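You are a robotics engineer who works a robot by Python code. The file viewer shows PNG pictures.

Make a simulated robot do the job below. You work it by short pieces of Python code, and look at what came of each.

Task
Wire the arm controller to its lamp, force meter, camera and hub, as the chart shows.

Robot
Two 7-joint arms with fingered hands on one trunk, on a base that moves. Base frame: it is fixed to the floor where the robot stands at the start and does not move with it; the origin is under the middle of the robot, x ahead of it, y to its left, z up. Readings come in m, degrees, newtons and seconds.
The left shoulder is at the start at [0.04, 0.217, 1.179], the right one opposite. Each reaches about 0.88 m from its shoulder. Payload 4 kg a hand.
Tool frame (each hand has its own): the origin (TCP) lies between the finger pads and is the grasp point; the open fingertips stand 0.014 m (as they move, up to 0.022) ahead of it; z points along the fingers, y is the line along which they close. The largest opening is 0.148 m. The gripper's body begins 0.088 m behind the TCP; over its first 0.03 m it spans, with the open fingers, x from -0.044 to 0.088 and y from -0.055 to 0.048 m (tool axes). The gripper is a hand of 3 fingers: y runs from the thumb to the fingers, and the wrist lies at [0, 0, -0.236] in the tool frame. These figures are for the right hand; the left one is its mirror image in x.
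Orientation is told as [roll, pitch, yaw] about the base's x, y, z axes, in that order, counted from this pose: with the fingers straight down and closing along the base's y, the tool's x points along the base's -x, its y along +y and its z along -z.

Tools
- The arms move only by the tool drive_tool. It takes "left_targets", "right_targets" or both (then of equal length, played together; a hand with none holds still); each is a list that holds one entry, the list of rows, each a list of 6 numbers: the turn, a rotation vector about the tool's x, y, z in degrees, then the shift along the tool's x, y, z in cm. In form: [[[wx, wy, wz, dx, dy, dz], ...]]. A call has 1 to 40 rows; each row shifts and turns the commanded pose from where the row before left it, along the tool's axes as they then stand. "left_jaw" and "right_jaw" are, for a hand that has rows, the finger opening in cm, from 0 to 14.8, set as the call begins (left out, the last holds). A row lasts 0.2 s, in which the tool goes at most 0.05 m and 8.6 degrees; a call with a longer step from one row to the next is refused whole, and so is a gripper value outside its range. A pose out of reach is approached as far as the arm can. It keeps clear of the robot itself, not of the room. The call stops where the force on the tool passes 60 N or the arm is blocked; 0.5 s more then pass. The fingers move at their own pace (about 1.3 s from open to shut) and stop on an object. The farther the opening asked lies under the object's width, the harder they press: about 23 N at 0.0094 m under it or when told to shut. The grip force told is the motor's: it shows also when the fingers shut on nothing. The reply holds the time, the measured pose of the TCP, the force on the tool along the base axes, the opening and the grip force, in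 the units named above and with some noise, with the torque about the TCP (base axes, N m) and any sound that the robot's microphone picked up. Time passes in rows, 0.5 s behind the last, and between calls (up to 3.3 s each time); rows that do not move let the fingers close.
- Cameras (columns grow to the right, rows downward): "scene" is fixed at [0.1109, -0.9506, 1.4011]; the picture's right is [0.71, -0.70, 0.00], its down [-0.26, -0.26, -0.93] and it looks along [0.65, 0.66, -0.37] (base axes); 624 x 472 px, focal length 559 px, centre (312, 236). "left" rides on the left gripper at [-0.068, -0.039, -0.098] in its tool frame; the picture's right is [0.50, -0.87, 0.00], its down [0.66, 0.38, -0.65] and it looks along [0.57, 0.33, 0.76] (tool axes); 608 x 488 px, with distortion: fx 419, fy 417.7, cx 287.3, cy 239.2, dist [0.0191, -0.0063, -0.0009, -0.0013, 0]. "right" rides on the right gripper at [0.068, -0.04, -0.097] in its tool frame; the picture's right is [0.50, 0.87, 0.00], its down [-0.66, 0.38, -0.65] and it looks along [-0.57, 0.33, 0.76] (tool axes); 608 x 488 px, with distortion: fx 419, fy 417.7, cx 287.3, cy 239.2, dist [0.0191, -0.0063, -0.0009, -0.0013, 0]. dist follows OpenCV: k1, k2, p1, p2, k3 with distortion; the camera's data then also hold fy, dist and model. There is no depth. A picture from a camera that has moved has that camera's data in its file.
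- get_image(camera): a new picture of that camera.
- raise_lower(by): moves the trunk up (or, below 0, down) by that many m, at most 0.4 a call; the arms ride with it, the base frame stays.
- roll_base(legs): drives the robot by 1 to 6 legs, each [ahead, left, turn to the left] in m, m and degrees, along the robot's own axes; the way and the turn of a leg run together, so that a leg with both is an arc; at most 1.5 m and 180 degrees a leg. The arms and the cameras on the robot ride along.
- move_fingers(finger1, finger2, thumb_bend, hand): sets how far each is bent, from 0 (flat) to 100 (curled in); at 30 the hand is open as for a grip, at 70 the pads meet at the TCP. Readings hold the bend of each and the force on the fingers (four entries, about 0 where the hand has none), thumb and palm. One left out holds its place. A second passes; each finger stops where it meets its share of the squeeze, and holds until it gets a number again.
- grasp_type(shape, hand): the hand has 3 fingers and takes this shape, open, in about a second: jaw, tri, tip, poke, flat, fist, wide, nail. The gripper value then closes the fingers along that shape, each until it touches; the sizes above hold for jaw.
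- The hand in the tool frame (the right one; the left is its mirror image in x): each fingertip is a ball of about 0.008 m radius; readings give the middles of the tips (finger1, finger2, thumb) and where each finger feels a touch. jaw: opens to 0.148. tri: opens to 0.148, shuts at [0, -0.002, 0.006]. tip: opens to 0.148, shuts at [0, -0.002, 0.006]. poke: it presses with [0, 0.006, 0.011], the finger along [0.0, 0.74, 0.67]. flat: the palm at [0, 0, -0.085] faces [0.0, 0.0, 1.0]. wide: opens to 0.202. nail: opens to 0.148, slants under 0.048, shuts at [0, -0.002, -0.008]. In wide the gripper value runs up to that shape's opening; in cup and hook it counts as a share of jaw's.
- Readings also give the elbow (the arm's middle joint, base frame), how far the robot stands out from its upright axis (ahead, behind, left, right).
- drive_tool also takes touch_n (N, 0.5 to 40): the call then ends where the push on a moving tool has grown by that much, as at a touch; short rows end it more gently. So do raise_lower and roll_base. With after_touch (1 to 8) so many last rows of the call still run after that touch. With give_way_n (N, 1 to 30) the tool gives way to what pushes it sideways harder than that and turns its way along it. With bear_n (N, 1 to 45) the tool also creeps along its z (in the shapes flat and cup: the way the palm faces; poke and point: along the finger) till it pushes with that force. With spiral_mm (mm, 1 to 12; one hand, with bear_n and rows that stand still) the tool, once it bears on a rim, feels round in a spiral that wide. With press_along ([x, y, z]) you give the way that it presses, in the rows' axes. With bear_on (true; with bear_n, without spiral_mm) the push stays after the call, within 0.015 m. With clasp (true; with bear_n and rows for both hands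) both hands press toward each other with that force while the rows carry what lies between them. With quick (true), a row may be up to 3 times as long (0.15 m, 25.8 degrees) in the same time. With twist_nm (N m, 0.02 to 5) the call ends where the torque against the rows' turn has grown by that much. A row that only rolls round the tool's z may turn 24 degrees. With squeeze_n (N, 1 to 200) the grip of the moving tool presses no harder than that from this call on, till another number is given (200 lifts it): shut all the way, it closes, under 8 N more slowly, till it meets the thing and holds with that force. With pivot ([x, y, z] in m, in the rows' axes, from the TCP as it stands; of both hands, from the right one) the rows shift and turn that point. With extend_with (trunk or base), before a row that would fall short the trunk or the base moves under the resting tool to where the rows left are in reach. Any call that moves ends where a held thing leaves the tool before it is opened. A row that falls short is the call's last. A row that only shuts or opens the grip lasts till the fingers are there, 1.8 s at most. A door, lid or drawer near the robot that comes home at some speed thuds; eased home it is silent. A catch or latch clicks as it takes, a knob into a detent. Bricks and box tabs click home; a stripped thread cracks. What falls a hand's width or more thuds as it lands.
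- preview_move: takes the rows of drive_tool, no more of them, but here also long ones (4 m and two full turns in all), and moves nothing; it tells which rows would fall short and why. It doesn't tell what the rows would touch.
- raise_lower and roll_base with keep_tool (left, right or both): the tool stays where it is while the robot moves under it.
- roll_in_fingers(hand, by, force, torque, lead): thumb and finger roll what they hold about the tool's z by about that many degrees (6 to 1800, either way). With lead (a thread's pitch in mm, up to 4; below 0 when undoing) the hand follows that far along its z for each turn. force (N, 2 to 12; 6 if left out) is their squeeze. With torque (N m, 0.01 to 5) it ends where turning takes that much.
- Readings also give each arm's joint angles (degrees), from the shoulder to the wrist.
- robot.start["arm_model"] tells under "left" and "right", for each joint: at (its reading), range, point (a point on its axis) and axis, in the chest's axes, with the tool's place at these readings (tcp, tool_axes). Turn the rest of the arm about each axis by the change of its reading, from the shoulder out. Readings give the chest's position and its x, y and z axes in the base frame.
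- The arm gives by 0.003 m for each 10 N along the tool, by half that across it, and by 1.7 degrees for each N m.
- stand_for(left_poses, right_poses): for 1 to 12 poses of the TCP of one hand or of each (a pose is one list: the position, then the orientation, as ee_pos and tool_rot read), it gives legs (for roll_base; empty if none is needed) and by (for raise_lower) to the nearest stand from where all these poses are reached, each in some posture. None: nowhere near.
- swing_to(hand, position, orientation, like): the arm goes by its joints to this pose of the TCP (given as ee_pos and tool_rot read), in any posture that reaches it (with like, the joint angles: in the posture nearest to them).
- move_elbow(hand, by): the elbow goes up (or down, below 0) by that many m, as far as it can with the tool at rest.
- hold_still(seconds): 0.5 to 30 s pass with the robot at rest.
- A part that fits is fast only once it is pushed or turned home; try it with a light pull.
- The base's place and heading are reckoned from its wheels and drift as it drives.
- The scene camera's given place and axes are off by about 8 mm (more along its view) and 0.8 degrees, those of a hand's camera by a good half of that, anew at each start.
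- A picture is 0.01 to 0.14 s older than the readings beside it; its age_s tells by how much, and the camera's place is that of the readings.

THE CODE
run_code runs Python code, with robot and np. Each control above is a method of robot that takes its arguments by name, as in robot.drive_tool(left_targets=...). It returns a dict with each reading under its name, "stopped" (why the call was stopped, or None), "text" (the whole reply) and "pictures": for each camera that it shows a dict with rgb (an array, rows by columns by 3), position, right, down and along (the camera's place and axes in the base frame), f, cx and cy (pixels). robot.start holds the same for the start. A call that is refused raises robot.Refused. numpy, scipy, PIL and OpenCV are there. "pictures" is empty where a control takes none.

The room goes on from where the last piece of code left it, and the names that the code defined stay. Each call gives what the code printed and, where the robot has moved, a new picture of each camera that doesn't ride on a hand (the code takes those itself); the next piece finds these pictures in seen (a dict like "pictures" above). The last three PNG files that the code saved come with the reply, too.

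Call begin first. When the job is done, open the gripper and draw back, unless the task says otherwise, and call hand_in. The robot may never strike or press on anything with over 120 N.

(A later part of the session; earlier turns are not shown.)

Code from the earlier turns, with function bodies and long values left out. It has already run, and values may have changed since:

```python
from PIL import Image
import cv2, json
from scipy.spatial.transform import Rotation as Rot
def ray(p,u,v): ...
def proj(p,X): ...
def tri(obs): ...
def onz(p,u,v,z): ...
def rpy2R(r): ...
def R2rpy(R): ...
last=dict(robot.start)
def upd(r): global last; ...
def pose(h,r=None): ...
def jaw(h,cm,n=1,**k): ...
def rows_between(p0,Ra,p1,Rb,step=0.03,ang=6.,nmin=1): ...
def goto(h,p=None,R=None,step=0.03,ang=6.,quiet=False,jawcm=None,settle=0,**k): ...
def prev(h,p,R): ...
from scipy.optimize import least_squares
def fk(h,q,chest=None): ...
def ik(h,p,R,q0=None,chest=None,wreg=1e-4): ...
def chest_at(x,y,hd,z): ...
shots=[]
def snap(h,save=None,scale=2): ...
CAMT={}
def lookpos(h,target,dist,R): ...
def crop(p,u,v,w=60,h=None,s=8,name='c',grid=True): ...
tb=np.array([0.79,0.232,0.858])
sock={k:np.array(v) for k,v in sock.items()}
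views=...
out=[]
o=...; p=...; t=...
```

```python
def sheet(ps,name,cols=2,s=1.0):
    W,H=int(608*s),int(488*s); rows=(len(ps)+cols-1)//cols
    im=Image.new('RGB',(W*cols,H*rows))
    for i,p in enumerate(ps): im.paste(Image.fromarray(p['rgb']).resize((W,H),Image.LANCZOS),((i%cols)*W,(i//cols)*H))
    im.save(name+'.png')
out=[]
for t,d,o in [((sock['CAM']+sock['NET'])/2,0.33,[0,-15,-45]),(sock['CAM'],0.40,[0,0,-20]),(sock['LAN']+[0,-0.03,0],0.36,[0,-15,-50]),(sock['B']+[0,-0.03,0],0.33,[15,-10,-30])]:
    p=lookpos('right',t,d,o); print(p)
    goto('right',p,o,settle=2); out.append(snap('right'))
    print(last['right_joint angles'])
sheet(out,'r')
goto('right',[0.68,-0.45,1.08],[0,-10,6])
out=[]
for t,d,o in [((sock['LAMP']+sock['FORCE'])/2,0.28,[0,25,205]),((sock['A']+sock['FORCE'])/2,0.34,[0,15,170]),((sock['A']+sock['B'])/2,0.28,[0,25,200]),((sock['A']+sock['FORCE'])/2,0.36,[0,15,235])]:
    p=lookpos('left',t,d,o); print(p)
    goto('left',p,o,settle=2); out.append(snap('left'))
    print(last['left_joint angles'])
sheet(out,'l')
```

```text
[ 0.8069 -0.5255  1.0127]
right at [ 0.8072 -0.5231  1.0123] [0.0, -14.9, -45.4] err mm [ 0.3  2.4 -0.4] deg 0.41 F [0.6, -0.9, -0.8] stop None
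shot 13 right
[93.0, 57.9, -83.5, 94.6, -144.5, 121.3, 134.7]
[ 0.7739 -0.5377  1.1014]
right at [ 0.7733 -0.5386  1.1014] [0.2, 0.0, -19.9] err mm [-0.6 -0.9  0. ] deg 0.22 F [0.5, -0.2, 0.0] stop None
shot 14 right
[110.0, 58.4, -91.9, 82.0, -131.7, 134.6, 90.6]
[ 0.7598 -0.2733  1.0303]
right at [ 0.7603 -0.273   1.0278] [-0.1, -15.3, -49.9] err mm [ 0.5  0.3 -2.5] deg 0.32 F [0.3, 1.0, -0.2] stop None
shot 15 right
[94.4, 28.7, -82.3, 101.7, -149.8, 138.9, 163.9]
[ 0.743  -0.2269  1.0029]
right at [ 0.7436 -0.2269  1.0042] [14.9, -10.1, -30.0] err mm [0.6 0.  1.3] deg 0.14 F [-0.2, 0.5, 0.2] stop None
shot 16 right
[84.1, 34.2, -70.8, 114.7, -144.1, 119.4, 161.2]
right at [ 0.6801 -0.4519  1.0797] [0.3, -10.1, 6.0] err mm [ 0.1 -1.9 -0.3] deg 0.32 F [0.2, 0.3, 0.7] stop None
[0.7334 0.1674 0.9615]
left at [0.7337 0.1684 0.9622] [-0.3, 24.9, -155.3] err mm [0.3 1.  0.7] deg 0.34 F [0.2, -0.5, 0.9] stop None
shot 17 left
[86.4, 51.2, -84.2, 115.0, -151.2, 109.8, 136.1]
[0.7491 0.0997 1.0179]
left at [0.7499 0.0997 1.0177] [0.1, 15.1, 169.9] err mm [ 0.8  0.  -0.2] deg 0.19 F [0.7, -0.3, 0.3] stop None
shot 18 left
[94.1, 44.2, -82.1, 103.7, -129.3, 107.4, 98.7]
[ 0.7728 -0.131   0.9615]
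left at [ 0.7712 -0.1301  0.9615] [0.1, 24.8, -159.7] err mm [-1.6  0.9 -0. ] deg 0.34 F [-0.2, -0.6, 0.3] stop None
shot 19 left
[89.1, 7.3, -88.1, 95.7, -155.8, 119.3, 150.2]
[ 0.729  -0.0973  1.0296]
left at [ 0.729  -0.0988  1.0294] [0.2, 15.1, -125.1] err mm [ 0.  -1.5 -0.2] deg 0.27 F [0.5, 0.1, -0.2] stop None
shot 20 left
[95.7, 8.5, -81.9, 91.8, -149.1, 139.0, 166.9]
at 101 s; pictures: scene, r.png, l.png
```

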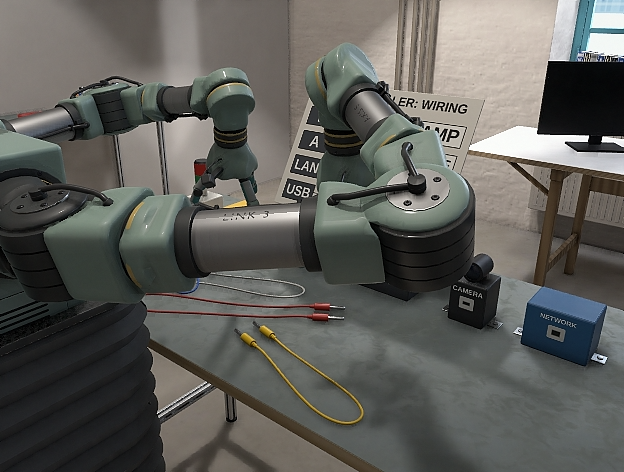

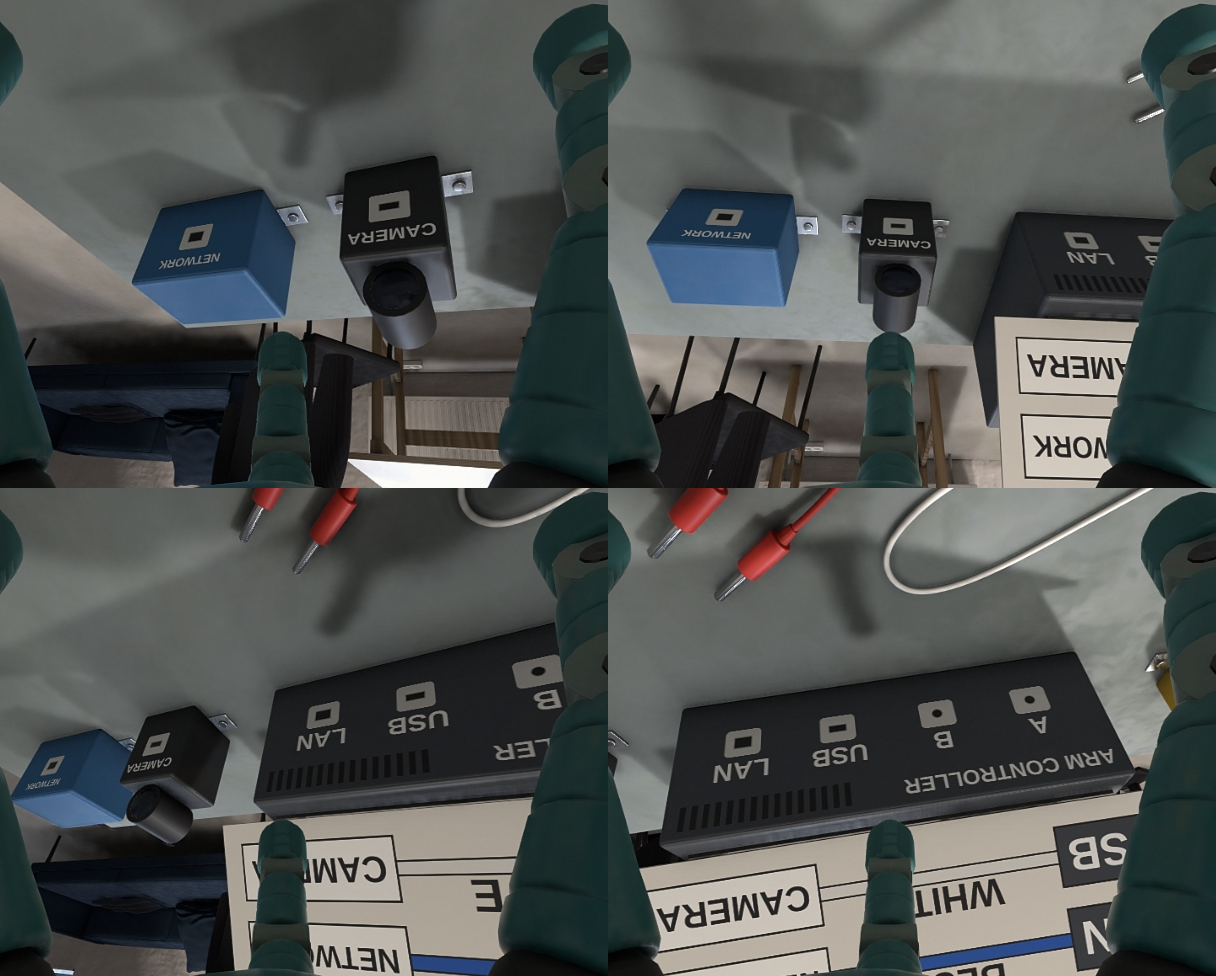

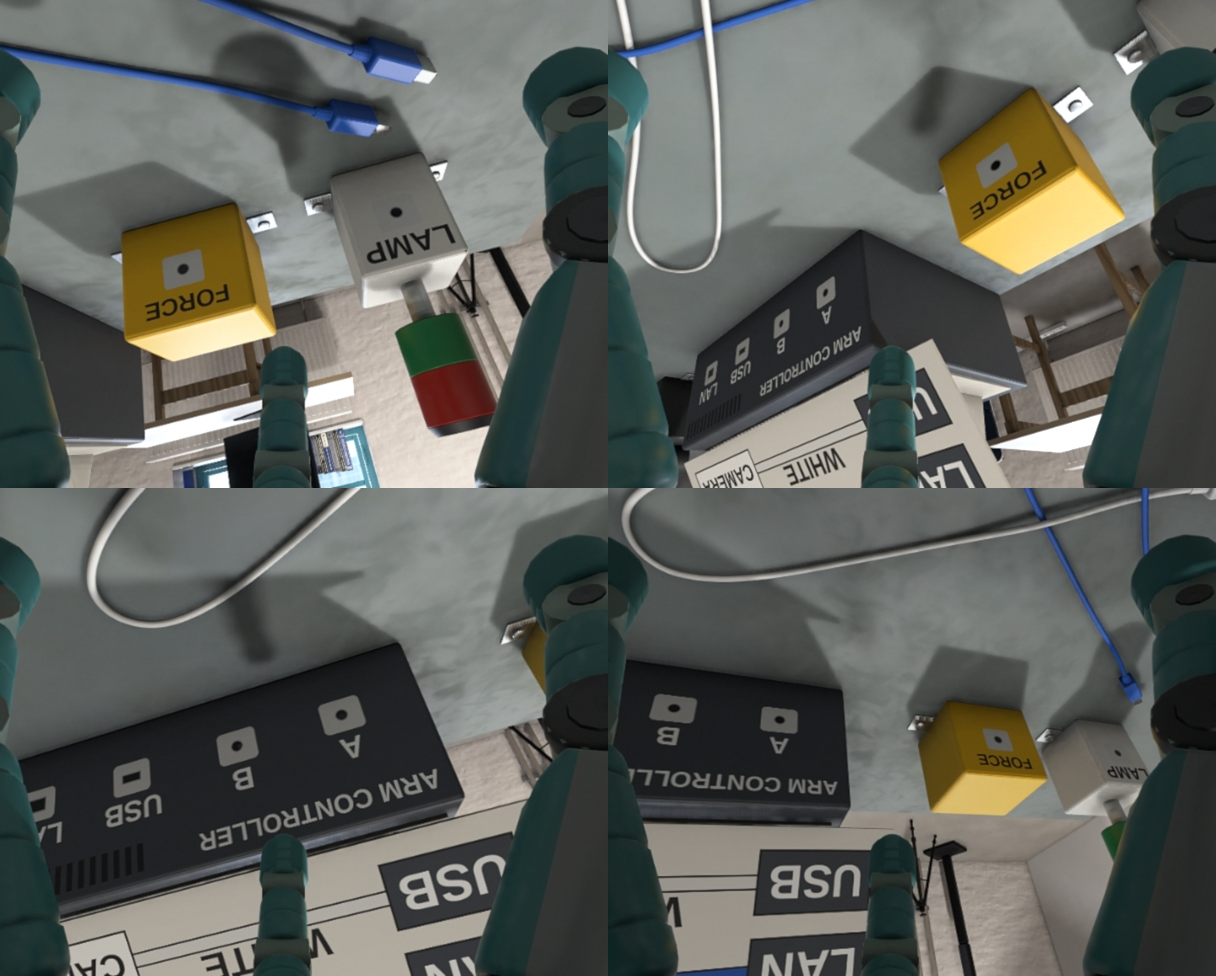

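```python
from scipy import ndimage as ndi
clk={1:{'LAMP':(449.5,356),'FORCE':(381.5,330),'A':(271.5,291),'B':(225,273.5),'USB':(171,253),'LAN':(115.5,232)},
2:{'LAMP':(465.5,211),'FORCE':(351,256.5),'A':(228.5,309.5),'B':(188,325.5),'USB':(149,341),'LAN':(114,355.5)},
6:{'LAMP':(460,306),'FORCE':(345.5,452)},7:{'LAMP':(371,375),'FORCE':(140,434.5)},8:{'LAMP':(249,392)},
9:{'LAN':(230.5,215),'USB':(351,250),'B':(476,287.5)},
10:{'LAN':(45.5,80),'USB':(187.5,167.5),'B':(293.5,233),'A':(367.5,278),'FORCE':(504,358)},
11:{'LAN':(261,192),'USB':(312.5,264)},
12:{'NET':(169,182),'CAM':(409,264.5)},
13:{'NET':(195,237),'CAM':(389,206)},14:{'NET':(116,217),'CAM':(289,227),'LAN':(474,241)},
15:{'NET':(53,278),'CAM':(156,256),'LAN':(323,227),'USB':(416,208),'B':(539,183)},
16:{'LAN':(135,255),'USB':(229,241),'B':(329,225),'A':(421,211)},
17:{'FORCE':(183,268),'LAMP':(396,212)},18:{'FORCE':(388,165),'A':(218,294),'B':(174,324),'USB':(134,351),'LAN':(103,373)},
19:{'A':(342,227),'B':(237,258),'USB':(131,290)},20:{'B':(66,220),'A':(171,231),'FORCE':(390,251),'LAMP':(510,265)}}
def hole(p,u,v,w=22):
    s=4
    u0=int(u)-w;v0=int(v)-w
    g=np.array(Image.fromarray(p['rgb']).convert('L').crop((u0,v0,u0+2*w+1,v0+2*w+1)).resize(((2*w+1)*s,)*2,Image.BICUBIC)).astype(float)
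    c=w*s+s//2
    win=ndi.gaussian_filter(g,2)[c-8:c+9,c-8:c+9]; j,i=np.unravel_index(win.argmin(),win.shape); j+=c-8;i+=c-8
    lo=win.min(); hi=np.percentile(g[c-40:c+41,c-40:c+41],92)
    lab,_=ndi.label(g<(lo+hi)/2); m=ndi.binary_fill_holes(lab==lab[j,i])
    y,x=ndi.center_of_mass(m)
    return u0+(x+.5)/s-.5, v0+(y+.5)/s-.5, m.sum()/s/s
obs=[]
for i,d in clk.items():
    for k,(u,v) in d.items():
        x,y,ar=hole(shots[i],u-.5,v-.5)
        ok=np.hypot(x-u+.5,y-v+.5)<2
        if ok: obs.append((i,k,x,y))
        else: print('bad',i,k,x,y,ar)
names=list(sock)
def corrected(p,c):
    q=dict(p); C=np.array([p['right'],p['down'],p['along']]).T
    U,_,Vt=np.linalg.svd(C);C=U@Vt
    q['position']=np.array(p['position'])+C@c[:3]; C2=C@Rot.from_rotvec(c[3:6]).as_matrix()
    q['right'],q['down'],q['along']=C2.T
    return q
ids=sorted(clk)
def res(x,show=False):
    cc={'left':x[:6],'right':x[6:12]}; P=x[12:12+3*len(names)].reshape(-1,3); D=x[12+3*len(names):].reshape(-1,6)
    r=[]
    cams={i:corrected(corrected(shots[i],cc[shots[i]['hand']]),D[n]) for n,i in enumerate(ids)}
    for i,k,u,v in obs:
        r+=list((proj(cams[i],P[names.index(k)])-[u,v])/0.3)
    sg=np.r_[[0.004]*3,[0.008]*3]
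    return np.r_[r,x[:6]/sg,x[6:12]/sg,(D/np.r_[[0.0004]*3,[0.0012]*3]).ravel()]
x0=np.r_[np.zeros(12),np.array([sock[k] for k in names]).ravel(),np.zeros(6*len(ids))]
sol=least_squares(res,x0,x_scale=1e-3,loss='soft_l1')
x=sol.x; cov=np.linalg.inv(sol.jac.T@sol.jac); sd=np.sqrt(np.diag(cov))
print('left',x[:3]*1000,np.degrees(x[3:6]),sd[:3]*1000);print('right',x[6:9]*1000,np.degrees(x[9:12]),sd[6:9]*1000)
P=x[12:12+3*len(names)].reshape(-1,3)
for n,k in enumerate(names): print(k,P[n],sd[12+3*n:15+3*n]*1000)
print('rms px',np.sqrt(np.mean(sol.fun[:2*len(obs)]**2))*0.3, 'pose dev',x[12+3*len(names):].reshape(-1,6).std(0))
```

```text
left [ 2.2732  0.1334 -5.8457] [ 0.4854 -0.1309 -0.11  ] [0.8185 1.1573 0.8853]
right [ 2.8497  6.8733 -0.1359] [0.142  0.0725 0.0922] [0.8145 1.1386 0.856 ]
A [ 0.9071 -0.0952  0.8957] [0.4596 0.5198 1.202 ]
B [ 0.9149 -0.1698  0.8958] [0.4762 0.4917 1.19  ]
USB [ 0.9235 -0.2495  0.8958] [0.5104 0.4927 1.1883]
LAN [ 0.9312 -0.324   0.896 ] [0.5331 0.5086 1.1908]
CAM [ 0.9431 -0.5025  0.8966] [0.709  0.6087 1.3382]
NET [ 0.9595 -0.6612  0.897 ] [1.0572 0.7724 1.435 ]
LAMP [0.8642 0.2533 0.8953] [0.5793 0.6028 1.4315]
FORCE [0.8799 0.1042 0.8954] [0.4934 0.5705 1.2884]
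rms px 0.09859748173828527 pose dev [0.0003 0.0004 0.0003 0.0009 0.0011 0.0004]
at 101 s; pictures: none, as the robot has not moved
```

```python
CC={'left':x[:6].copy(),'right':x[6:12].copy()}
sock={k:P[n].copy() for n,k in enumerate(names)}
def cam(p):
    if isinstance(p,int): p=shots[p]
    return corrected(p,CC[p['hand']]) if 'hand' in p else p
YAW=6.01
U=np.array([np.cos(np.radians(YAW)),np.sin(np.radians(YAW)),0]);V=np.array([-U[1],U[0],0]);Z=np.array([0,0,1.])
from PIL import ImageDraw
def ortho(p,c,ex,ey,w,h,ppm=10,tick=5,gain=1.0,gamma=1.0):
    # w,h in mm; picture right = ex, picture up = ey
    q=cam(p); W,H=int(w*ppm),int(h*ppm)
    xs=(np.arange(W)-W/2+.5)/ppm/1000; ys=(H/2-.5-np.arange(H))/ppm/1000
    X=np.array(c)+xs[None,:,None]*np.array(ex)+ys[:,None,None]*np.array(ey)
    Xc=(X-q['position'])@np.array([q['right'],q['down'],q['along']]).T
    a=Xc[...,0]/Xc[...,2];b=Xc[...,1]/Xc[...,2]
    if 'dist' in q:
        k1,k2,p1,p2,k3=q['dist'];r2=a*a+b*b;f=1+k1*r2+k2*r2*r2
        a,b=a*f+2*p1*a*b+p2*(r2+2*a*a),b*f+p1*(r2+2*b*b)+2*p2*a*b
    im=cv2.remap(q['rgb'],(a*q['f']+q['cx']).astype('f4'),(b*q.get('fy',q['f'])+q['cy']).astype('f4'),cv2.INTER_CUBIC)
    im=np.clip(255*(im/255.*gain)**gamma,0,255).astype('u1')
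    im=Image.fromarray(im); d=ImageDraw.Draw(im)
    if tick:
        for t in np.arange(-int(w/2/tick)*tick,w/2,tick):
            for t2 in np.arange(-int(h/2/tick)*tick,h/2,tick):
                xx=W/2+t*ppm;yy=H/2-t2*ppm; col=(255,0,255) if (t==0 or t2==0) else (0,255,0)
                d.rectangle([xx-1,yy-1,xx,yy],fill=col)
            d.text((W/2+t*ppm-6,0),str(int(t)),fill=(255,255,0))
        for t2 in np.arange(-int(h/2/tick)*tick,h/2,tick): d.text((0,H/2-t2*ppm-5),str(int(t2)),fill=(255,255,0))
    return im
def tile(ims,name,cols=2):
    W=max(i.width for i in ims);H=max(i.height for i in ims);rows=(len(ims)+cols-1)//cols
    o=Image.new('RGB',((W+4)*cols,(H+4)*rows))
    for n,i in enumerate(ims): o.paste(i,((n%cols)*(W+4),(n//cols)*(H+4)))
    o.save(name+'.png')
tile([ortho(i,sock[k],-V,Z,40,36,10,gamma=0.7) for i,k in [(9,'LAN'),(9,'USB'),(9,'B'),(12,'NET'),(12,'CAM'),(17,'FORCE')]],'a',3)
# plug corners (2x px) on the top faces
def T2(*o): return tri([(cam(i),(u-.5)/2,(v-.5)/2) for i,u,v in o])
print('white2 top corners')
print(T2((3,475,430),(4,445,512),(5,524,582)),T2((3,527,436),(4,466,488),(5,516,555)))
print(T2((3,453,522),(4,530,572),(5,635,565)),T2((3,497,530),(4,555,548),(5,632,538)))
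print('blue2 top')
print(T2((6,565,411),(7,652,442),(8,668,518)),T2((6,537,386),(7,660,404),(8,708,495)),T2((6,474,483),(7,526,431),(8,606,441)),T2((6,443,455),(7,527,392),(8,646,420)))
print('table',T2((1,605,565),(10,824,513),(19,800,310)),T2((9,338,263),(11,444,156),(15,552,404)))
```

```text
white2 top corners
(array([0.5967, 0.1053, 0.8667]), array([0.0006, 0.0001, 0.0006])) (array([0.6047, 0.1115, 0.8663]), array([0.0009, 0.0011, 0.0009]))
(array([0.6129, 0.0814, 0.8669]), array([0.0002, 0.0002, 0.0001])) (array([0.6213, 0.0869, 0.8663]), array([0.0009, 0.0014, 0.0013]))
blue2 top
(array([0.7812, 0.2561, 0.8655]), array([0.0009, 0.0006, 0.0005])) (array([0.7722, 0.2606, 0.8647]), array([0.0004, 0.0007, 0.001 ])) (array([0.7678, 0.2306, 0.8668]), array([0.0008, 0.0008, 0.0006])) (array([0.7588, 0.2351, 0.866 ]), array([0.0008, 0.0005, 0.0004]))
table (array([ 0.9013, -0.0411,  0.8533]), array([0.0024, 0.0014, 0.0014])) (array([ 0.94  , -0.3775,  0.8512]), array([0.0005, 0.0006, 0.0003]))
at 101 s; pictures: a.png
```

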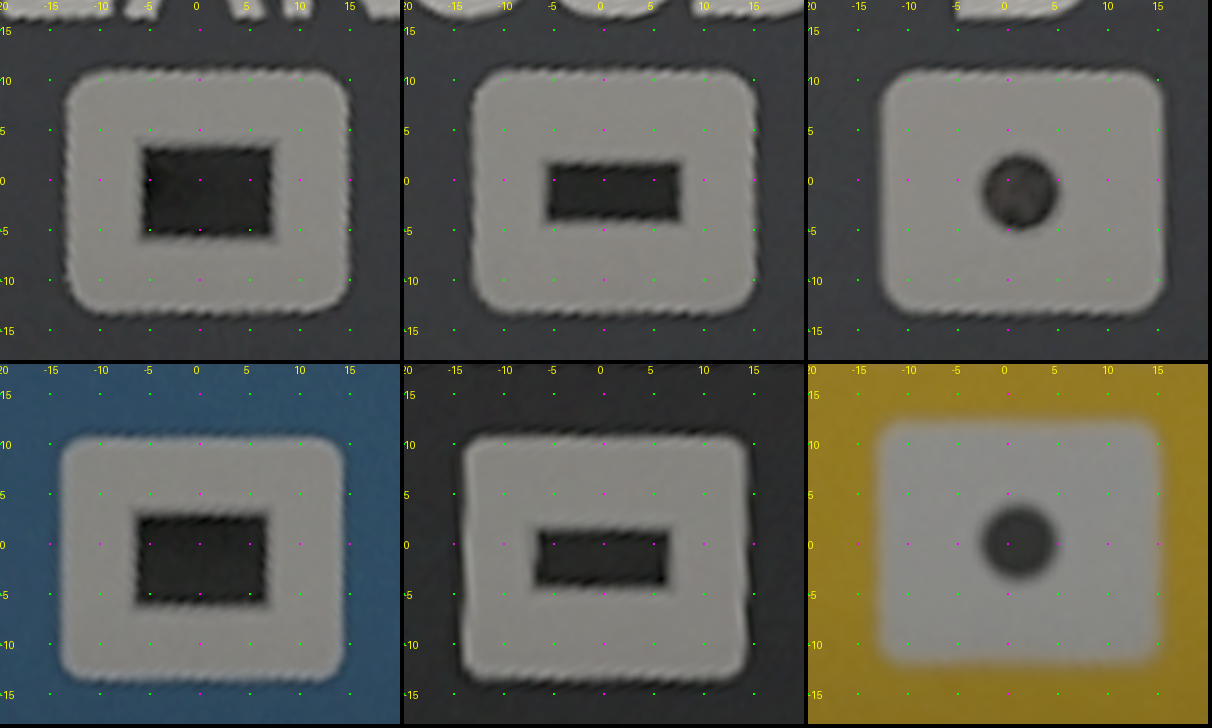

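```python
def lookR(h,d,spin=0):
    # tool orientation whose camera looks along d, tool z as far down as may be (then spun about d)
    d=np.array(d,float);d/=np.linalg.norm(d)
    a=CAMT[h][1][:,2];a=a/np.linalg.norm(a)
    def fr(a,b):
        b=b-a*(a@b);b/=np.linalg.norm(b);return np.array([a,b,np.cross(a,b)]).T
    R=fr(d,-Z)@fr(a,np.array([0,0,1.])).T
    return Rot.from_rotvec(d*np.radians(spin)).as_matrix()@R
goto('left',[0.66,0.1,1.05],[0,10,200])
goto('right',[0.70,-0.25,1.0],[0,0,30],jawcm=2.0)
Rl=lookR('left',[0.5*0.97,-0.866*0.97,-0.26]); print(R2rpy(Rl))
t=np.array([0.70,-0.25,1.03]); p=lookpos('left',t,0.32,Rl);print(p)
print(prev('left',p,Rl))
```

```text
left at [0.6612 0.101  1.0517] [-0.3, 9.9, -160.3] err mm [1.2 1.  1.7] deg 0.4 F [-0.2, 0.7, 0.6] stop None
right at [ 0.6982 -0.2489  0.9987] [-0.1, 0.1, 29.9] err mm [-1.8  1.1 -1.3] deg 0.17 F [0.4, -0.2, 0.4] stop None
[ 18.8418  29.0332 155.113 ]
[ 0.6066 -0.0863  1.0773]
every row is in reach
left fingertips at the last pose, as now bent (base frame): [[0.531, -0.096, 1.049], [0.644, -0.148, 1.119], [0.654, -0.025, 1.049]]
at 106 s; pictures: scene
```

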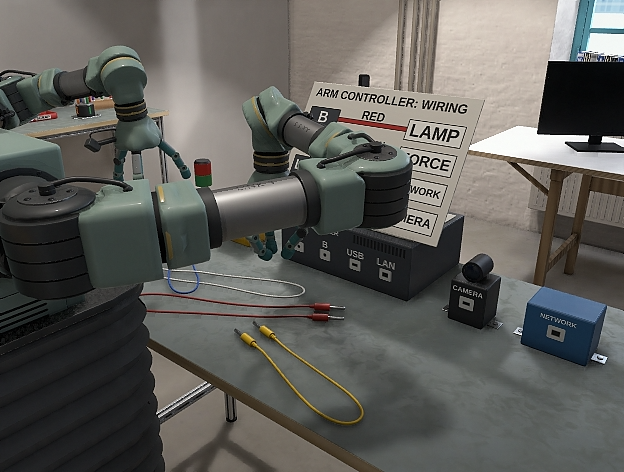

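```python
goto('left',p,Rl,settle=2)
def sideview(q,h='right',w=160,hh=150,ppm=3.7,yoff=0.0):
    P,R=pose(h)
    return ortho(q,P+R@np.array([0,yoff,-0.04]),-R[:,0],-R[:,2],w,hh,ppm,tick=10,gamma=0.7)
ims=[]
jaw('right',1.5,n=6)
q=snap('left','l1');ims.append(sideview(q,yoff=0.01));print(last['right_fingertips'],last['right_bend'])
upd(robot.grasp_type(shape='nail',hand='right'));jaw('right',1.5,n=8)
q=snap('left');ims.append(sideview(q,yoff=0.01));print(last['right_fingertips'],last['right_bend'])
upd(robot.grasp_type(shape='tip',hand='right'));jaw('right',1.5,n=8)
q=snap('left');ims.append(sideview(q,yoff=0.01));print(last['right_fingertips'],last['right_bend'])
upd(robot.grasp_type(shape='poke',hand='right'))
q=snap('left');ims.append(sideview(q,yoff=0.01));print(last['right_fingertips'],last['right_bend'])
tile(ims,'a',2)
```

```text
left at [ 0.6069 -0.0869  1.0778] [18.9, 29.0, 155.3] err mm [ 0.3 -0.6  0.5] deg 0.17 F [-0.3, -0.6, -0.5] stop None
shot 21 left
[[0.0132, 0.0075, 0.006], [-0.0134, 0.0077, 0.0062], [-0.0005, -0.0141, 0.0058]] [66.0, 66.0, 66.0]
shot 22 left
[[0.0136, 0.0082, -0.0073], [-0.0126, 0.008, -0.008], [0.0007, -0.0154, -0.0088]] [71.0, 71.0, 59.0]
shot 23 left
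[[0.0133, 0.0071, 0.0055], [-0.0128, 0.0079, 0.0048], [0.0003, -0.0149, 0.0055]] [67.0, 66.0, 66.0]
shot 24 left
[[0.0149, 0.0084, -0.0287], [-0.0158, 0.0091, -0.0316], [0.0003, 0.0023, 0.0062]] [78.0, 78.0, 93.0]
at 122 s; pictures: scene, l1.png, a.png
```

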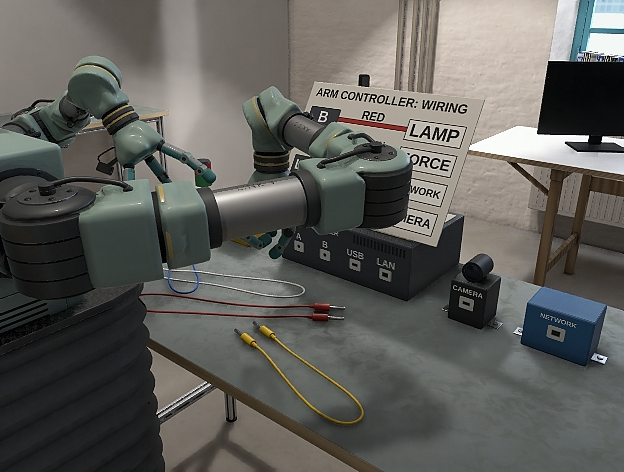

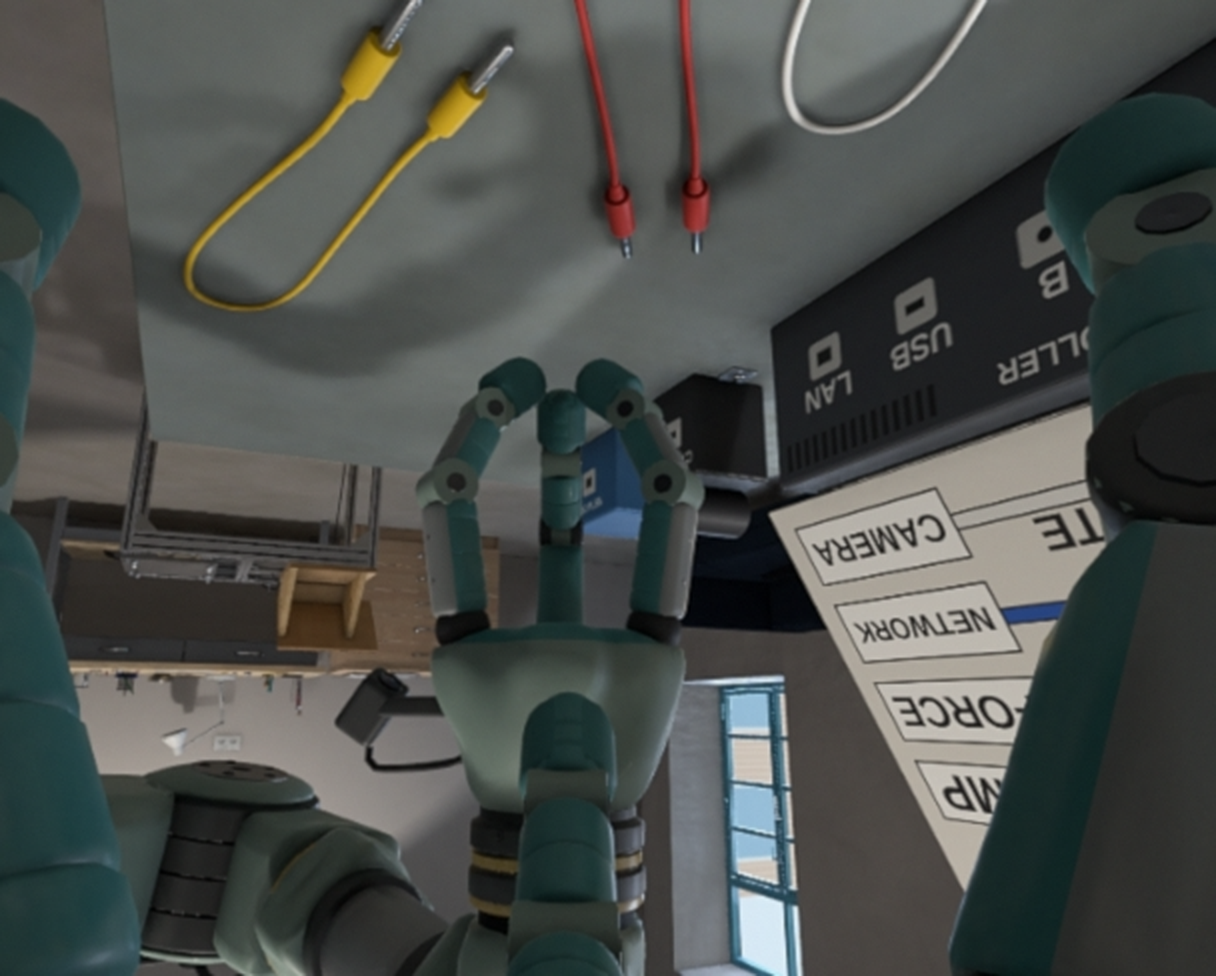

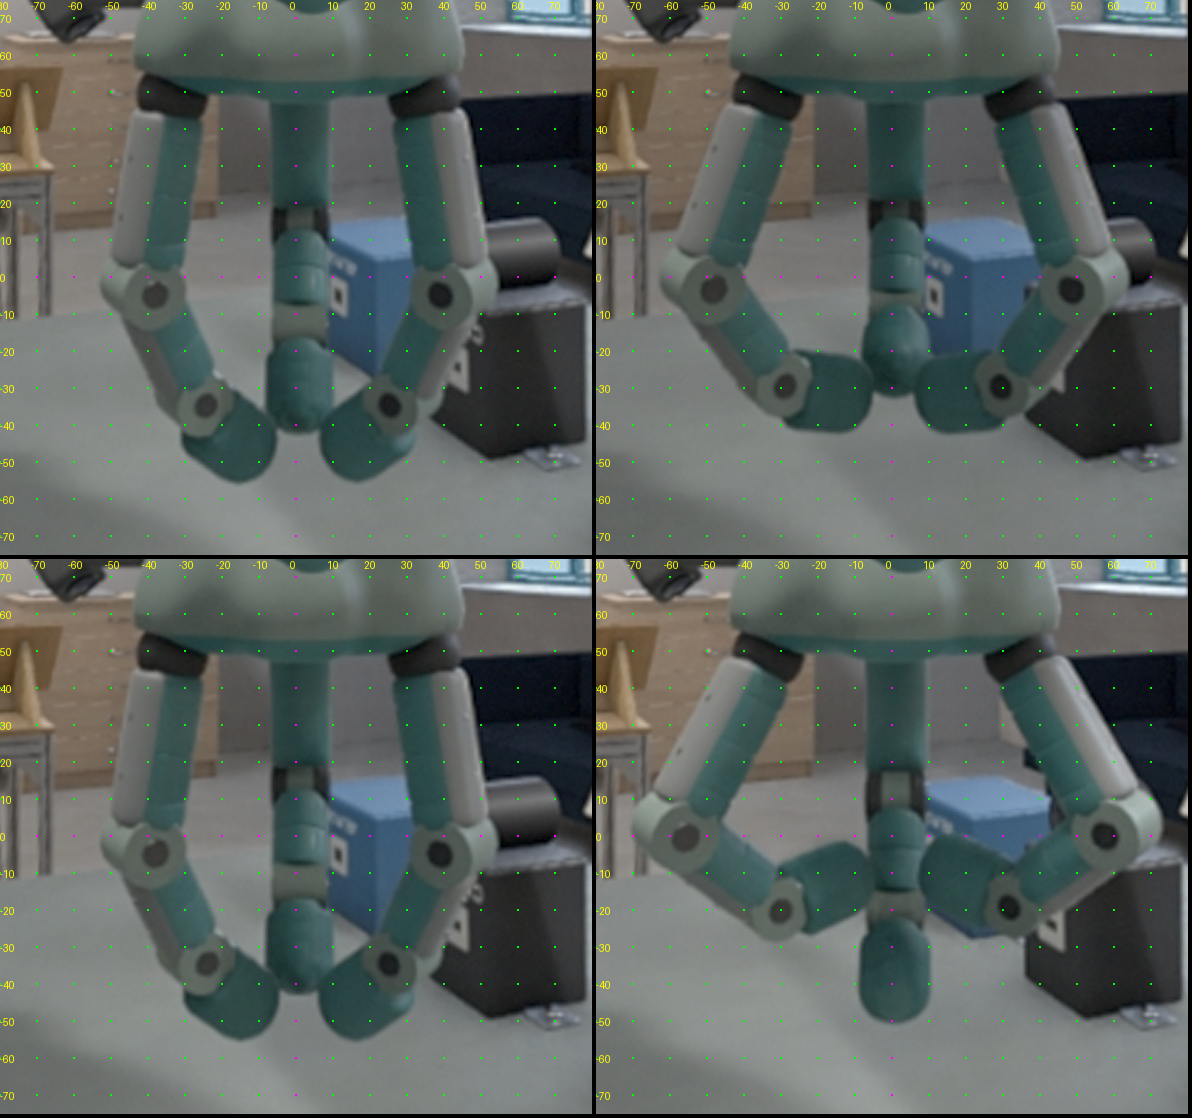

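```python
upd(robot.grasp_type(shape='jaw',hand='right'))
def fing(h,f1=None,f2=None,th=None,show=True):
    a={}
    if f1 is not None:a['finger1']=f1
    if f2 is not None:a['finger2']=f2
    if th is not None:a['thumb_bend']=th
    r=upd(robot.move_fingers(hand=h,**a))
    if show: print(h,'bend',r[h+'_bend'],'tips',(np.array(r[h+'_fingertips'])*1000).round(1).tolist(),'ff',r[h+'_finger forces'],'grip',r[h+'_grasp_force'],'F',r[h+'_ft_force'],r['stopped'] or '')
    return r
for th in [70,80,90,100]: fing('right',50,50,th)
upd(robot.hold_still(seconds=1))
ims=[]
q=snap('left');ims.append(sideview(q,yoff=0.0))
for f in [58,62,66,70,75]: fing('right',f,f)
r=upd(robot.hold_still(seconds=1));print(r['text'])
q=snap('left');ims.append(sideview(q,yoff=0.0))
snap('right','r')
tile(ims,'a',2)
```

```text
right bend [46.0, 46.0, 70.0] tips [[45.0, 25.4, 8.2], [-44.8, 25.9, 8.3], [0.5, -9.0, 5.8]] ff [0.1, 0.0, 0.0, 0.0, 0.0, 0.0] grip 0.1 F [0.5, 1.0, 0.1] 
right bend [50.0, 50.0, 83.0] tips [[38.5, 21.7, 6.8], [-39.1, 22.1, 6.0], [-0.2, 9.6, -8.9]] ff [0.1, 0.0, 0.1, 0.0, 0.0, 0.0] grip 0.1 F [0.3, -0.2, -0.6] 
right bend [50.0, 50.0, 93.0] tips [[38.5, 21.7, 6.8], [-39.1, 22.1, 6.0], [0.1, 21.3, -27.1]] ff [0.1, 0.1, 0.0, 0.0, 0.0, 0.1] grip 0.0 F [0.0, -0.3, 0.3] 
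right bend [50.0, 50.0, 100.0] tips [[38.5, 21.7, 6.8], [-39.1, 22.1, 6.0], [0.2, 27.1, -39.7]] ff [0.0, 0.0, 0.0, 0.0, 0.0, 0.0] grip 0.0 F [0.0, 0.5, 0.0] 
shot 25 left
right bend [57.0, 57.0, 100.0] tips [[28.0, 16.1, 5.8], [-28.2, 17.0, 5.8], [0.6, 28.1, -38.3]] ff [0.0, 0.0, 0.0, 0.1, 0.0, 0.0] grip 0.0 F [0.1, -0.1, 0.6] 
right bend [62.0, 62.0, 100.0] tips [[20.1, 11.3, 5.8], [-20.4, 11.2, 6.3], [-0.6, 29.4, -37.9]] ff [0.1, 0.0, 0.0, 0.1, 0.0, 0.0] grip 0.1 F [0.5, -0.1, -0.1] 
right bend [66.0, 66.0, 100.0] tips [[13.4, 7.0, 6.7], [-13.2, 7.9, 5.2], [-0.6, 29.4, -37.9]] ff [0.1, 0.0, 0.0, 0.0, 0.0, 0.1] grip 0.2 F [-0.1, 0.1, -0.6] 
right bend [70.0, 70.0, 100.0] tips [[7.0, 4.4, 5.4], [-7.9, 3.2, 6.2], [-1.1, 28.5, -41.4]] ff [0.0, 0.0, 0.0, 0.0, 0.1, 0.1] grip 0.1 F [-0.4, 1.0, 0.4] 
right bend [72.0, 72.0, 100.0] tips [[5.8, 0.9, 3.2], [-5.9, 0.5, 3.3], [0.1, 27.2, -41.3]] ff [0.1, 0.0, 0.1, 0.0, 0.0, 0.1] grip 0.2 F [0.1, -0.8, 0.7] 
time: 135.6
left_ee_pos: [0.6071, -0.0865, 1.0777]
left_tool_rot: [18.9, 29.0, 155.4]
left_ft_force: [0.4, 0.2, 0.0]
left_mean force: [-0.12, 0.01, -0.05]
left_wrist_torque: [0.0, 0.01, 0.01]
left_opening: 0.1478
left_grasp_force: 0.1
left_shape: jaw
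left_bend: [30.0, 30.0, 30.0]
left_finger forces: [0.0, 0.0, 0.0, 0.0, 0.0, 0.0]
left_fingertips: [[-0.0709, 0.0415, 0.0064], [0.0706, 0.0412, 0.0059], [-0.0003, -0.0822, 0.0061]]
left_joint angles: [83.9, 36.4, -57.9, 135.4, -123.3, 102.1, 120.6]
left_elbow: [0.5319, 0.2793, 1.156]
right_ee_pos: [0.6986, -0.249, 0.9987]
right_tool_rot: [-0.2, 0.1, 29.9]
right_ft_force: [-0.5, 0.4, -0.1]
right_mean force: [0.01, 0.01, 0.38]
right_wrist_torque: [-0.03, 0.04, 0.0]
right_opening: 0.0374
right_grasp_force: 0.2
right_shape: fingers
right_bend: [72.0, 72.0, 100.0]
right_finger forces: [0.0, 0.0, 0.0, 0.0, 0.0, 0.0]
right_fingertips: [[0.0058, 0.0009, 0.0032], [-0.0059, 0.0005, 0.0033], [-0.0009, 0.0275, -0.0424]]
right_joint angles: [92.9, 33.3, -82.0, 109.2, -126.8, 121.8, 100.7]
right_elbow: [0.6258, -0.5169, 1.1922]
trunk travel left (down, up): [-0.345, 0.161]
robot x, y, heading: [0.2278, -0.1684, 6.2]
stands out: [0.519, 0.276, 0.489, 0.458]
chest position: [0.2337, -0.1665, 1.1732]
chest axes: [[0.9941, 0.1083, -0.0045], [-0.1083, 0.9941, -0.0001], [0.0045, 0.0006, 1.0]]
shot 26 left
shot 27 right
at 136 s; pictures: scene, r.png, a.png
```

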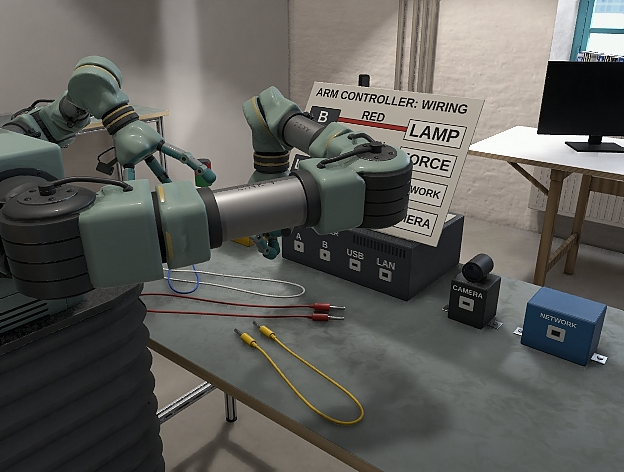

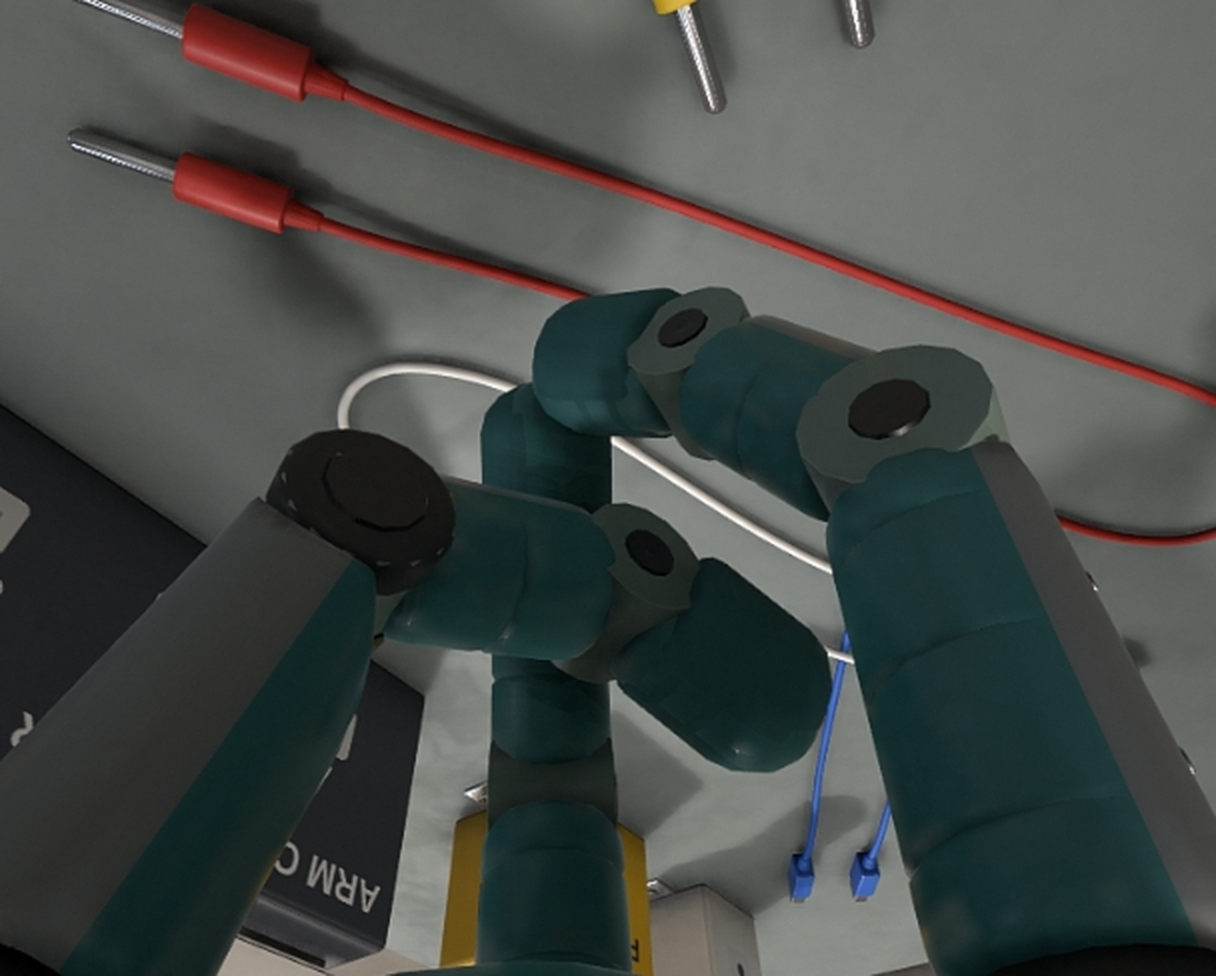

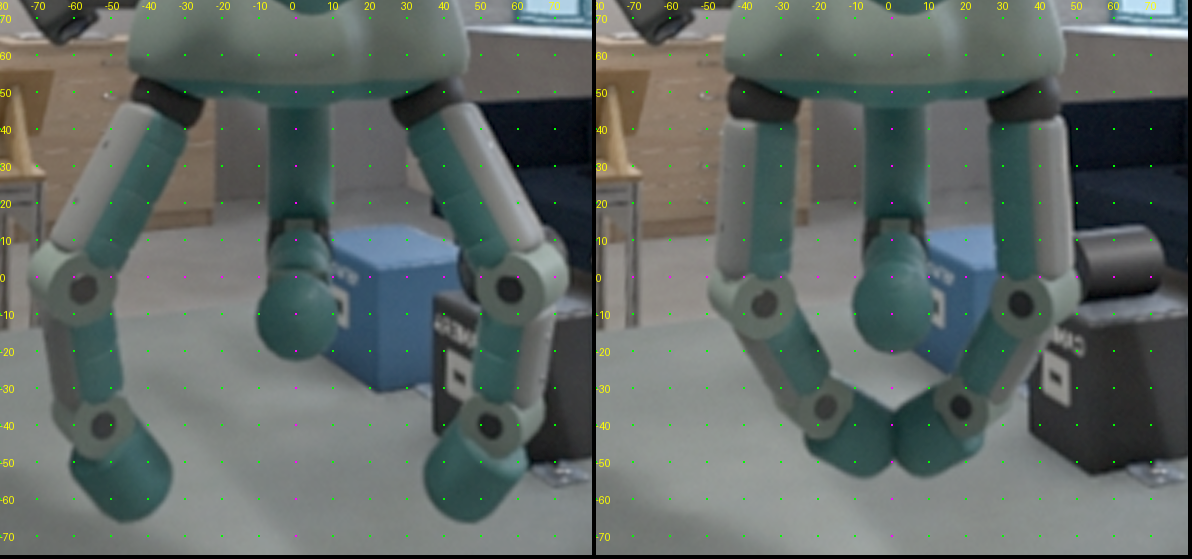

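```python
def nvec(h,pair='B'):
    if pair=='A': return np.array([0,1.,0])
    return np.array([0.866025 if h=='left' else -0.866025,-0.5,0])
def dirv(phi,el=0):
    a,e=np.radians(phi),np.radians(el); return np.array([np.cos(a)*np.cos(e),np.sin(a)*np.cos(e),np.sin(e)])
def gripR(h,phi,tilt=20,pair='B',roll=0):
    d=dirv(phi); w=Rot.from_rotvec(d*np.radians(roll)).apply(Z); t=np.radians(tilt)
    z=np.sin(t)*d-np.cos(t)*w; nw=np.cos(t)*d+np.sin(t)*w
    n=nvec(h,pair); zt=np.array([0,0,1.])
    return np.array([nw,z,np.cross(z,nw)]).T@np.array([n,zt,np.cross(zt,n)])
def pinch_tool(h,w,pair='B'):
    return nvec(h,pair)*(w/2+0.008)/0.866*0.5+np.array([0,0,0.006])
def tips(h):
    P,R=pose(h); return np.array(last[h+'_fingertips'])@R.T+P
def meanpose(h,n=8):
    ps=[];Rs=[];ts=[]
    for i in range(n):
        r=upd(robot.get_image(camera=h)); P,R=pose(h); ps.append(P);Rs.append(R);ts.append(r[h+'_fingertips'])
    return np.mean(ps,0),Rot.from_matrix(Rs).mean().as_matrix(),np.mean(ts,0),np.std(ps,0)
goto('right',[0.68,-0.36,1.05],[0,0,30])
goto('left',[0.66,0.2,1.0],gripR('left',62))
fing('left',95,45,45);fing('left',None,62,62)
R=gripR('left',62)
goto('left',np.array([0.69,0.29,0.875])-R@pinch_tool('left',0.024),R,settle=2)
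print(last['left_joint angles'],tips('left'))
print(meanpose('left'),last['time'])
r=goto('left',pose('left')[0]-[0,0,0.022],R,step=0.001,touch_n=3)
print(r['text']);print(tips('left'))
```

```text
right at [ 0.6806 -0.3632  1.0502] [-0.1, 0.1, 29.9] err mm [ 0.6 -3.2  0.2] deg 0.17 F [-0.3, -0.2, -0.2] stop None
left at [0.6612 0.2003 0.9997] [-10.2, 17.4, -149.6] err mm [ 1.2  0.3 -0.3] deg 0.21 F [0.7, -0.9, -1.0] stop None
left bend [62.0, 43.0, 44.0] tips [[-19.4, 10.5, 7.8], [49.7, 28.6, 6.7], [-0.1, -63.0, 6.4]] ff [0.0, 0.0, 0.0, 0.0, 0.0, 0.0] grip 0.1 F [0.1, -0.3, 0.4] 
left bend [90.0, 62.0, 62.0] tips [[17.0, -10.4, -25.2], [20.3, 12.3, 6.0], [0.2, -23.4, 5.9]] ff [0.1, 0.0, 0.1, 0.0, 0.0, 0.0] grip 0.1 F [0.1, 0.4, -0.3] 
left at [0.6829 0.277  0.8763] [-10.2, 17.2, -149.6] err mm [-1.  -1.6 -0.4] deg 0.13 F [0.1, 0.2, -0.1] stop None
[77.0, 59.2, -86.5, 107.9, -153.2, 109.2, 130.5] [[0.6852 0.2821 0.9167]
 [0.7063 0.2796 0.8744]
 [0.6748 0.2886 0.8798]]
Traceback (most recent call last):
  File "code20", line 27, in <module>
    print(meanpose('left'),last['time'])
          ~~~~~~~~^^^^^^^^
  File "code20", line 19, in meanpose
    r=upd(robot.get_image(camera=h)); P,R=pose(h); ps.append(P);Rs.append(R);ts.append(r[h+'_fingertips'])
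                                                                                       ~^^^^^^^^^^^^^^^^^
KeyError: 'left_fingertips'
at 146 s; pictures: scene
```

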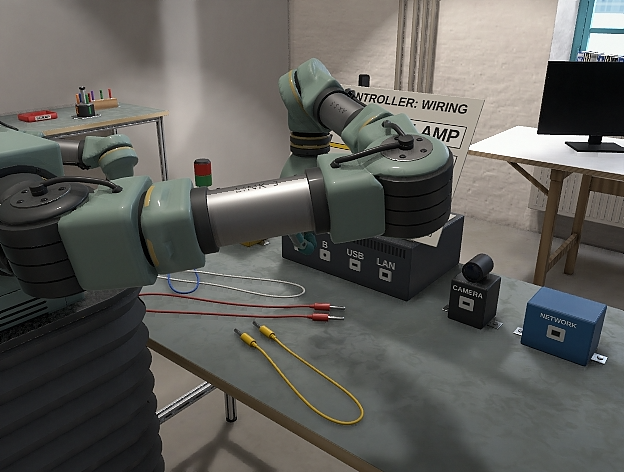

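```python
for i in range(3):
    r=upd(robot.hold_still(seconds=0.5)); print(r['left_bend'],r['left_fingertips'],r['left_shape'],r['left_ee_pos'],r['left_tool_rot'])
print(tips('left'))
ps=[robot.get_image(camera='left')['pictures']['left'] for i in range(5)]
for q in ps: print(q['position'],q['along'])
snap('left','l')
```

```text
[95.0, 62.0, 63.0] [[0.0163, -0.0098, -0.0361], [0.02, 0.0109, 0.0064], [0.0, -0.0145, -0.0011]] fingers [0.6829, 0.2768, 0.8765] [-10.2, 17.3, -149.6]
[95.0, 62.0, 63.0] [[0.0163, -0.0098, -0.0361], [0.02, 0.0109, 0.0064], [0.0, -0.0145, -0.0011]] fingers [0.683, 0.2767, 0.8765] [-10.2, 17.3, -149.6]
[95.0, 62.0, 63.0] [[0.0163, -0.0098, -0.0361], [0.02, 0.0109, 0.0064], [0.0, -0.0145, -0.0011]] fingers [0.6826, 0.2771, 0.876] [-10.2, 17.2, -149.6]
[[0.6849 0.2822 0.9164]
 [0.706  0.2797 0.8741]
 [0.6745 0.2887 0.8795]]
[0.5899 0.2471 0.9541] [ 0.7658  0.2304 -0.6005]
[0.5899 0.2471 0.9541] [ 0.7658  0.2304 -0.6005]
[0.5899 0.2471 0.9541] [ 0.7658  0.2304 -0.6005]
[0.5899 0.2471 0.9541] [ 0.7658  0.2304 -0.6005]
[0.5899 0.2471 0.9541] [ 0.7658  0.2304 -0.6005]
shot 28 left
at 148 s; pictures: scene, l.png
```

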